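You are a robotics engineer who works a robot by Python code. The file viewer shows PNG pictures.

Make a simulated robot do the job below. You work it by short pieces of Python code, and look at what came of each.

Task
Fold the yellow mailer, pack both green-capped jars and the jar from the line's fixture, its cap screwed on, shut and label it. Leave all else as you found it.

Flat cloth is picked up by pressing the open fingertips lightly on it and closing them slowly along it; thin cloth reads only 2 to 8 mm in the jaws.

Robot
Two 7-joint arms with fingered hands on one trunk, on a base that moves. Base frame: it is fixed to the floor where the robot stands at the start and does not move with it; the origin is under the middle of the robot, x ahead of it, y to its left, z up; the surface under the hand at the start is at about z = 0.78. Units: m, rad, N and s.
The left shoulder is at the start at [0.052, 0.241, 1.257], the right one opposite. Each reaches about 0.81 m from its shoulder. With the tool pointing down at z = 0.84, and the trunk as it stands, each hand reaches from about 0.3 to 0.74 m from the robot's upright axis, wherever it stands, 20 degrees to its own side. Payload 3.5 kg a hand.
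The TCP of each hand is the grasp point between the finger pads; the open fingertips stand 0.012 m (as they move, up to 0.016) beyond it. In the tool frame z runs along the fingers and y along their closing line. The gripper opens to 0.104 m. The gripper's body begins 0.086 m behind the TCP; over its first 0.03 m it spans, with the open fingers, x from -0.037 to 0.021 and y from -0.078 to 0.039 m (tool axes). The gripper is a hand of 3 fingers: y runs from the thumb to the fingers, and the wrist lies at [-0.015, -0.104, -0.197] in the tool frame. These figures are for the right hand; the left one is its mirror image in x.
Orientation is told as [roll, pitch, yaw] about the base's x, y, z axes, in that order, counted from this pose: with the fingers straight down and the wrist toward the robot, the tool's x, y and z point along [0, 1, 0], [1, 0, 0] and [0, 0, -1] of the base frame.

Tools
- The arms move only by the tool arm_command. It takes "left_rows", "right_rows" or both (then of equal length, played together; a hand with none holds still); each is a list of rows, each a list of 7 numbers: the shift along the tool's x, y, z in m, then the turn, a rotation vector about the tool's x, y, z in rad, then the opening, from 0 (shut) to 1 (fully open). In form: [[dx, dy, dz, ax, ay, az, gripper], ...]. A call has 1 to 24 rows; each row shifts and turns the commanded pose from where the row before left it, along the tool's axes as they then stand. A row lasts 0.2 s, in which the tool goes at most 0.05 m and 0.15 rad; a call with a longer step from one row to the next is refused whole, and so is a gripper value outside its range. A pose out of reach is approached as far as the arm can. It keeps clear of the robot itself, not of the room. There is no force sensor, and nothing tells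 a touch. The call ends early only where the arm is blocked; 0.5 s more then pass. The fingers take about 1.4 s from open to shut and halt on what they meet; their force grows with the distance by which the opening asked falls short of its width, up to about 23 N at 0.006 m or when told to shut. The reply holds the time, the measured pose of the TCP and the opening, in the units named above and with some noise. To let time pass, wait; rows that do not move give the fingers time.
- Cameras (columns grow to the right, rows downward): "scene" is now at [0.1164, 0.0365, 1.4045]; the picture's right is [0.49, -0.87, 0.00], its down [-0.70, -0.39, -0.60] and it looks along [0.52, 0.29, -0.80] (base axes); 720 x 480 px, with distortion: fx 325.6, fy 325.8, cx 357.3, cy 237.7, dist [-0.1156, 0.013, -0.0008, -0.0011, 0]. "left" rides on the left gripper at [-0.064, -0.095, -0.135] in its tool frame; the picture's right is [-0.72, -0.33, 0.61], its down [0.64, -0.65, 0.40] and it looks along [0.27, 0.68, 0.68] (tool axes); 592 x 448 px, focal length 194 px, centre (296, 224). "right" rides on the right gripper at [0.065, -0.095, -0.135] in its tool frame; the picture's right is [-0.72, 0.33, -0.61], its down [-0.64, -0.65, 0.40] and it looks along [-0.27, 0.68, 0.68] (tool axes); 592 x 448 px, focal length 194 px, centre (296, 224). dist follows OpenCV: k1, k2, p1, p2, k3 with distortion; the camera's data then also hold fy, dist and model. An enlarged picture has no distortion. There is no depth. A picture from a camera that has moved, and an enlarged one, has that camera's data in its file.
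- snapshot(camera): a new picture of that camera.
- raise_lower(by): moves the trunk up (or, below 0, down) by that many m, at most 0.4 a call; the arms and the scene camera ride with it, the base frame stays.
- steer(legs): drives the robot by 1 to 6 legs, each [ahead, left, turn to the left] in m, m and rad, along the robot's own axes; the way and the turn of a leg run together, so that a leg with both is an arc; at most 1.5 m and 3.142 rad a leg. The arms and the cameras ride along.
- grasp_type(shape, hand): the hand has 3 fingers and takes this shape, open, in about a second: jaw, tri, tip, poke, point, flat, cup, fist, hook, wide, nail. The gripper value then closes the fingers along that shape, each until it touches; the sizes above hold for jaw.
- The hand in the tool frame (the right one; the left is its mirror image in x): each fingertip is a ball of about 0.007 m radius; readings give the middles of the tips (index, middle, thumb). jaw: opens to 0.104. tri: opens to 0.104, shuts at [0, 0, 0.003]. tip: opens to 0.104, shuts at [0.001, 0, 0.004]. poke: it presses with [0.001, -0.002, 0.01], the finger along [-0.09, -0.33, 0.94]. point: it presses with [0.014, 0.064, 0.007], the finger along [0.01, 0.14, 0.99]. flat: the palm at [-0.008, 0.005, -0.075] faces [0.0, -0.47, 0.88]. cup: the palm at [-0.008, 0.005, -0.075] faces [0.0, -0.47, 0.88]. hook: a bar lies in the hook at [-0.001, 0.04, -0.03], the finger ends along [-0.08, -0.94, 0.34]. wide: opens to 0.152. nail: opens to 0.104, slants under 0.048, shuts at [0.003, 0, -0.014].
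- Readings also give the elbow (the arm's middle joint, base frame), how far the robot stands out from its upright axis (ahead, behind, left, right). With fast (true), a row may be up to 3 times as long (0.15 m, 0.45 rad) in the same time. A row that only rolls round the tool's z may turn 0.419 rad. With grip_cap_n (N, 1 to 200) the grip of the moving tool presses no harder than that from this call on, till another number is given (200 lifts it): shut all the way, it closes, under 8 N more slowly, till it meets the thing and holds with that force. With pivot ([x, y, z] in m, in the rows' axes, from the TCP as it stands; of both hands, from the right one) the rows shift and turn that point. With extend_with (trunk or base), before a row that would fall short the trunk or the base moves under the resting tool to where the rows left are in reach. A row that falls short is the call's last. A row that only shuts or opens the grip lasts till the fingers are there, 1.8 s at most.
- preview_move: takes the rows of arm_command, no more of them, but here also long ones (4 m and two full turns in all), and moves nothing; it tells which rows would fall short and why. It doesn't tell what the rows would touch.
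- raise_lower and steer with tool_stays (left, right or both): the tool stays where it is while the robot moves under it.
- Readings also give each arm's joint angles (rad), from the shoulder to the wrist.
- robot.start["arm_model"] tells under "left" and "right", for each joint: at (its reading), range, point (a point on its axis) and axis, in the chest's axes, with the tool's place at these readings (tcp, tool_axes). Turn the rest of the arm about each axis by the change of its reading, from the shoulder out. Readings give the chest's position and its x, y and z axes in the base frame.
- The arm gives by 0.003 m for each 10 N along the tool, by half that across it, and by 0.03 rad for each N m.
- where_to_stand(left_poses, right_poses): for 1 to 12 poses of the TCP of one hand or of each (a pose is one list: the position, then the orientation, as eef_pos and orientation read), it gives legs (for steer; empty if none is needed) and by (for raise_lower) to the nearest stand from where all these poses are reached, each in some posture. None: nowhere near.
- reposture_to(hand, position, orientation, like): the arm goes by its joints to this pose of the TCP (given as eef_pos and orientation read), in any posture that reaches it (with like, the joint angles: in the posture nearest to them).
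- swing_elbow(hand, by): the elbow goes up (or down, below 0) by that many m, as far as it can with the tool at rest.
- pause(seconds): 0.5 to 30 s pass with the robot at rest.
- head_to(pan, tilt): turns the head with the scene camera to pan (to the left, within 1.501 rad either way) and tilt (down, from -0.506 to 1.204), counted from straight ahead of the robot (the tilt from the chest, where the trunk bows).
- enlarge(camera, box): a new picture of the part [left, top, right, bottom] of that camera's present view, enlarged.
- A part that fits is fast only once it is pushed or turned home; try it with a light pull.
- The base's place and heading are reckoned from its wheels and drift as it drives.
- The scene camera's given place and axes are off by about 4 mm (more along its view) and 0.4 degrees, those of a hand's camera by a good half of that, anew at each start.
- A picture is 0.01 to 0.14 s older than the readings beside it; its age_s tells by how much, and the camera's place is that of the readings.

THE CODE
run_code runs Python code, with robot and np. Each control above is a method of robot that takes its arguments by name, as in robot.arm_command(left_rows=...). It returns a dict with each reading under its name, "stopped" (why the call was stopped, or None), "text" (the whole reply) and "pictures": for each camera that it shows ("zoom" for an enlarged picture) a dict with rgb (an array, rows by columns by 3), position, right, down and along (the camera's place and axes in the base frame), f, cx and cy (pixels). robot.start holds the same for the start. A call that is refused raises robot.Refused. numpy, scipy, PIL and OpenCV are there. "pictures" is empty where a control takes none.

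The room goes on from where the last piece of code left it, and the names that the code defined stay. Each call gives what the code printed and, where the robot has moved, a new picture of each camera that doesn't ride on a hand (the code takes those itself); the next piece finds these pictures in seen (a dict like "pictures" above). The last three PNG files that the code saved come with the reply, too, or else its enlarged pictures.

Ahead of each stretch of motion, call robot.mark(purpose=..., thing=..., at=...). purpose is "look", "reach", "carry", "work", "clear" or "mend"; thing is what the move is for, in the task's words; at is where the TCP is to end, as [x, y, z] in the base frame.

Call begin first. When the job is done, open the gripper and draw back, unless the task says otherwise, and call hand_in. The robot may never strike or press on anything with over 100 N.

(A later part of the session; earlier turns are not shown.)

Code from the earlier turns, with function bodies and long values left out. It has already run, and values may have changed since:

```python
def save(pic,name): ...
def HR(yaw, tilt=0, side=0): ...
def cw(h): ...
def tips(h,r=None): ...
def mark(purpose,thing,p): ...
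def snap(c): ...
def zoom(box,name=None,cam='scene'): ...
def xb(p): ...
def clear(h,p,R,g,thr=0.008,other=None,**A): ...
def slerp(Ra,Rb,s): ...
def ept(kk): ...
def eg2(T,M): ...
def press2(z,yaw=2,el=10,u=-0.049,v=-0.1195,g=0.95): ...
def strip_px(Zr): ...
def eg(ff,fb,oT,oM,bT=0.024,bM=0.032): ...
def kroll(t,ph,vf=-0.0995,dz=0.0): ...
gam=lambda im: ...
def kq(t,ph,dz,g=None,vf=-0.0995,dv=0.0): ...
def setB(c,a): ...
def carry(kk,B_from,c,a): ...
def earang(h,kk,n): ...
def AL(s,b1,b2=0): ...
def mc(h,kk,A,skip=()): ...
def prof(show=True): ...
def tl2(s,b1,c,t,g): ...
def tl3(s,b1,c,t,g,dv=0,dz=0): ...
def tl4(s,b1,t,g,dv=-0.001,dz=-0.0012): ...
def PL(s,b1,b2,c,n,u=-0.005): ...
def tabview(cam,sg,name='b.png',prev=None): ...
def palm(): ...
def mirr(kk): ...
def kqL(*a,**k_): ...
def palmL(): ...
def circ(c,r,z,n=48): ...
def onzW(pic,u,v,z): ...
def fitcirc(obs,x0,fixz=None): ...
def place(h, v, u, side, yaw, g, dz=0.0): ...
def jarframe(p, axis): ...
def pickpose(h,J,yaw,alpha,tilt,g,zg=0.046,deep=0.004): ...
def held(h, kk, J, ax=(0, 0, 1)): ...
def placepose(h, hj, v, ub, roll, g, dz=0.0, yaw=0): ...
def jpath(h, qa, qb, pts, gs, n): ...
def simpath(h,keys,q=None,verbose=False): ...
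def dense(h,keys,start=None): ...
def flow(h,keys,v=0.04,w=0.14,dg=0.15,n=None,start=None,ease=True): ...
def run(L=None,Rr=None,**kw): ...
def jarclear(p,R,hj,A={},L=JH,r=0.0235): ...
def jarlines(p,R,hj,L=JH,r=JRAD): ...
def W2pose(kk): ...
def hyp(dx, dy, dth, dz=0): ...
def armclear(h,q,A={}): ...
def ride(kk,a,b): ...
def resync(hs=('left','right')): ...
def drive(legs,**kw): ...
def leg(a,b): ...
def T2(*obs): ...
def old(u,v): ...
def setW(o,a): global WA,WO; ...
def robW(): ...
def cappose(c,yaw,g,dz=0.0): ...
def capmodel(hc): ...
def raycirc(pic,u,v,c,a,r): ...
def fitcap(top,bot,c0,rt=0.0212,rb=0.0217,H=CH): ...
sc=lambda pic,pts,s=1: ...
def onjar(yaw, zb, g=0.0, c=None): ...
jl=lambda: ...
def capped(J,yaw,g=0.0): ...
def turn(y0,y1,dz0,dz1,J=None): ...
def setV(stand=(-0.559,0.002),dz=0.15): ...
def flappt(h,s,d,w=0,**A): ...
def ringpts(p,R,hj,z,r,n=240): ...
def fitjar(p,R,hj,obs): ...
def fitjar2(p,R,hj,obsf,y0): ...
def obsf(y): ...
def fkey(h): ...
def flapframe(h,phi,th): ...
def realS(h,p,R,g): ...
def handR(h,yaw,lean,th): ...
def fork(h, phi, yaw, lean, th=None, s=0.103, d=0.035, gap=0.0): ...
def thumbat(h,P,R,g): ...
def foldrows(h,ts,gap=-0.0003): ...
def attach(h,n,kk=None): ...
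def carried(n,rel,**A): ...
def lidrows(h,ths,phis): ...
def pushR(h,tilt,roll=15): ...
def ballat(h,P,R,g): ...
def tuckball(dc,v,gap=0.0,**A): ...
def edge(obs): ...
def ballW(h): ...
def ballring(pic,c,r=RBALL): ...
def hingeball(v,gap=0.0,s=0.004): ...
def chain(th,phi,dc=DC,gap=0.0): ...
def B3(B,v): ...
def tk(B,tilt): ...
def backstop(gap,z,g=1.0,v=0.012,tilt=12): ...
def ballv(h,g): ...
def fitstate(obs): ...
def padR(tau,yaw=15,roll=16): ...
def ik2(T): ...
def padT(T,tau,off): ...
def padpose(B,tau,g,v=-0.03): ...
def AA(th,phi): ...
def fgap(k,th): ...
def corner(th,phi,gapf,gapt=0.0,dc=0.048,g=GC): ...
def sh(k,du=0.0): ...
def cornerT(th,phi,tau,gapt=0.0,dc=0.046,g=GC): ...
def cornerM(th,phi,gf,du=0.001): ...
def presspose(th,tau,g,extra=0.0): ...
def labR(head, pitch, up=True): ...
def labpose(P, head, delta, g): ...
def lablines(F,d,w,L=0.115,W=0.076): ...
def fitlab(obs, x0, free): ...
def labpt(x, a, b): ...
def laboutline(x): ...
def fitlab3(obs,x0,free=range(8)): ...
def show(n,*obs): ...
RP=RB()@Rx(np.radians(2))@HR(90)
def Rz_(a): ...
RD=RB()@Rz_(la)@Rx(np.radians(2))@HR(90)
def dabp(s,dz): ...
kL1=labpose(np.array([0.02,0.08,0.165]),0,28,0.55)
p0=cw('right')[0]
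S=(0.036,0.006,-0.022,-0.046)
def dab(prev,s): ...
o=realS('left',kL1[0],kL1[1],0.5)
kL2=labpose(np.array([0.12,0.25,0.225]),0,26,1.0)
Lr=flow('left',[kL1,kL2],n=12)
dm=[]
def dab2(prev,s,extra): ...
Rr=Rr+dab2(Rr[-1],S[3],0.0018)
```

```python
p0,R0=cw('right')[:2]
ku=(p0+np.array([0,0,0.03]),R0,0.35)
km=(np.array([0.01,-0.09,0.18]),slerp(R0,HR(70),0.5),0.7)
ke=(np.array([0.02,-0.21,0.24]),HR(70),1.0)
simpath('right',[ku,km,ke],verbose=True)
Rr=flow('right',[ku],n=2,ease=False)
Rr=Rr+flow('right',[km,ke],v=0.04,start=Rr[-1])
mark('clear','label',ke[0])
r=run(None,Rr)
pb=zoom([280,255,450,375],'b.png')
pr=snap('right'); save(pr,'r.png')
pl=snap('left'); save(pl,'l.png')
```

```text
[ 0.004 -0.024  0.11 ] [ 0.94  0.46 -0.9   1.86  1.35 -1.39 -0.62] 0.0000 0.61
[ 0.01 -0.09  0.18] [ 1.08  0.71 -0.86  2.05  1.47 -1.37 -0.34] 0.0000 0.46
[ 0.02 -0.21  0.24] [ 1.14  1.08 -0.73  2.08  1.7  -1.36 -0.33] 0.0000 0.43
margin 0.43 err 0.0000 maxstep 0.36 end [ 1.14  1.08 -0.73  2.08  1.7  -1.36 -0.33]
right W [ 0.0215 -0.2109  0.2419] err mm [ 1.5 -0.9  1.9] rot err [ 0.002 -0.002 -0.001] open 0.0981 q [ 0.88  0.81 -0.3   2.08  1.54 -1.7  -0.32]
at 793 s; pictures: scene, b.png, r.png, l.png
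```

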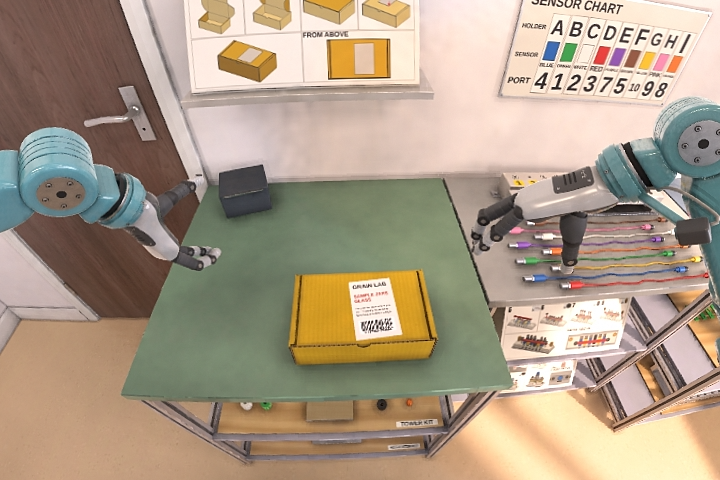

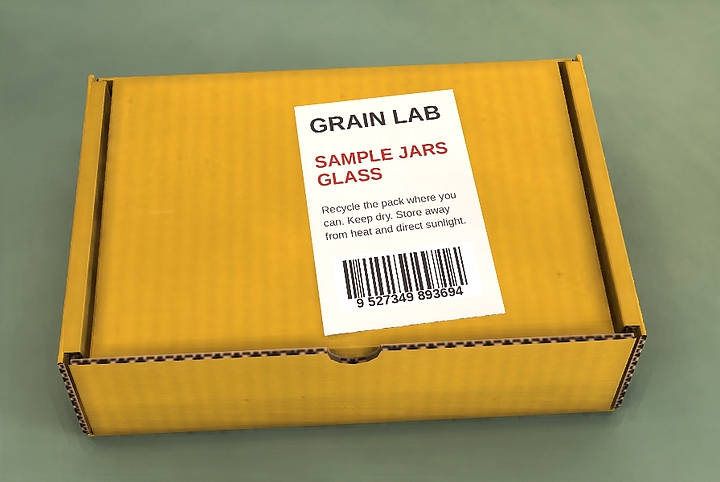

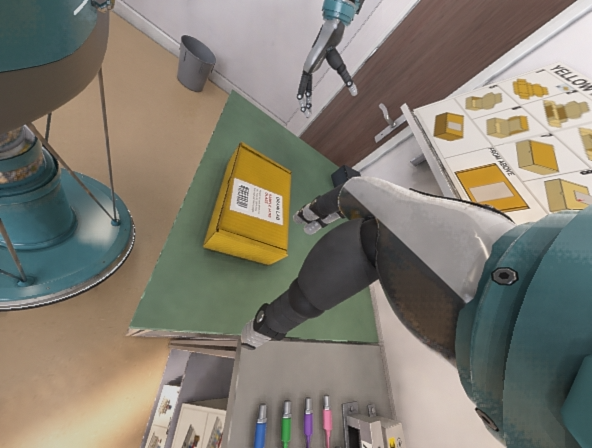

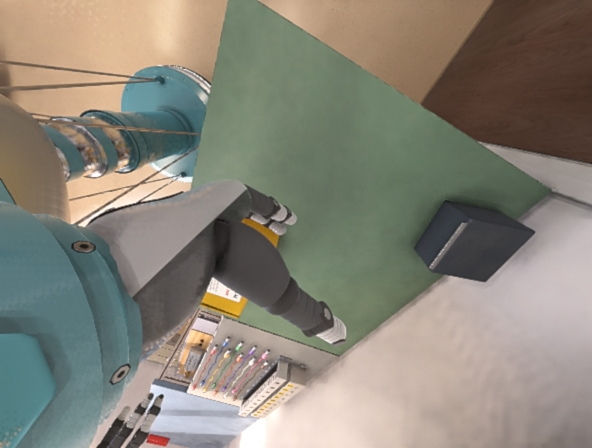

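```python
r=robot.pause(seconds=3)
pb2=zoom([280,255,450,375],'b.png')
C={n:xb(onzW(pb2,u,v,zz)) for n,(u,v,zz) in dict(FL=(294,106,0.075),FR=(453,89,0.075),NR=(505,313,0.073),NL=(324,335,0.0728)).items()}
for n in C: print(n,np.round(C[n],4))
c=sum(C.values())/4; d=(C['FL']+C['FR'])-(C['NL']+C['NR'])
print('centre',np.round(c,4),'angle',np.degrees(np.arctan2(d[1],d[0])))
a=np.asarray(pb['rgb'] if isinstance(pb,dict) else pb.rgb).astype(float); b=np.asarray(pb2['rgb'] if isinstance(pb2,dict) else pb2.rgb).astype(float)
print('mean change',np.abs(a/a.mean()-b/b.mean()).mean())
zoom([195,135,300,275],'zr.png','right')
```

```text
FL [0.0499 0.0211 0.0738]
FR [ 0.0563 -0.055   0.0738]
NR [-0.0584 -0.0641  0.0718]
NL [-0.0647  0.0114  0.0716]
centre [-0.0042 -0.0217  0.0727] angle 4.696036468277057
mean change 0.010281269313367807
at 801 s; pictures: scene, b.png, zr.png
```

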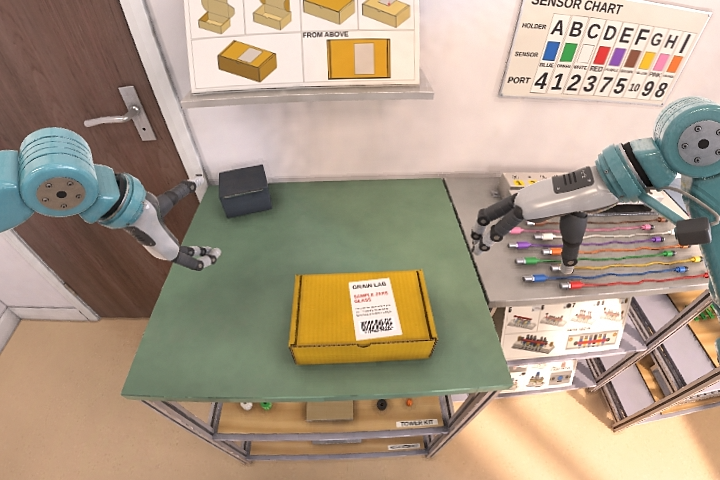

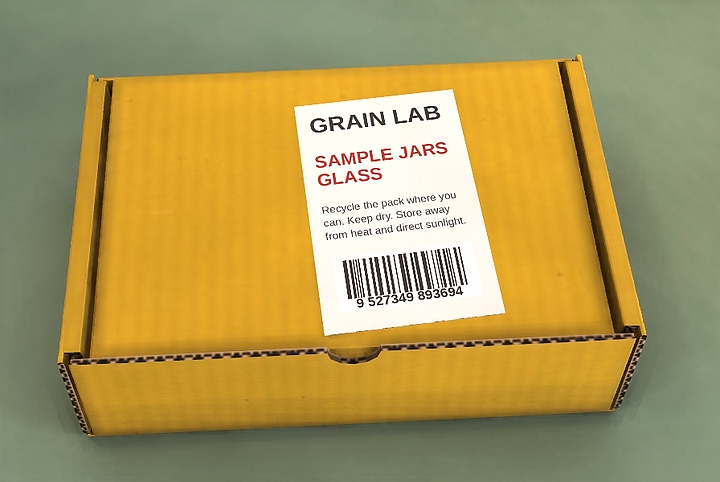

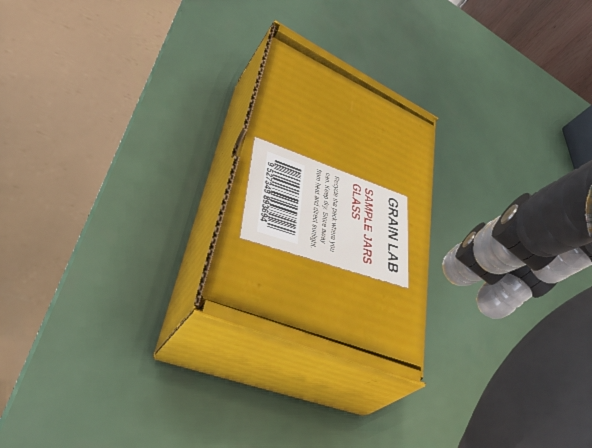

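Request:
hand_in()

```text
Handed in.
```

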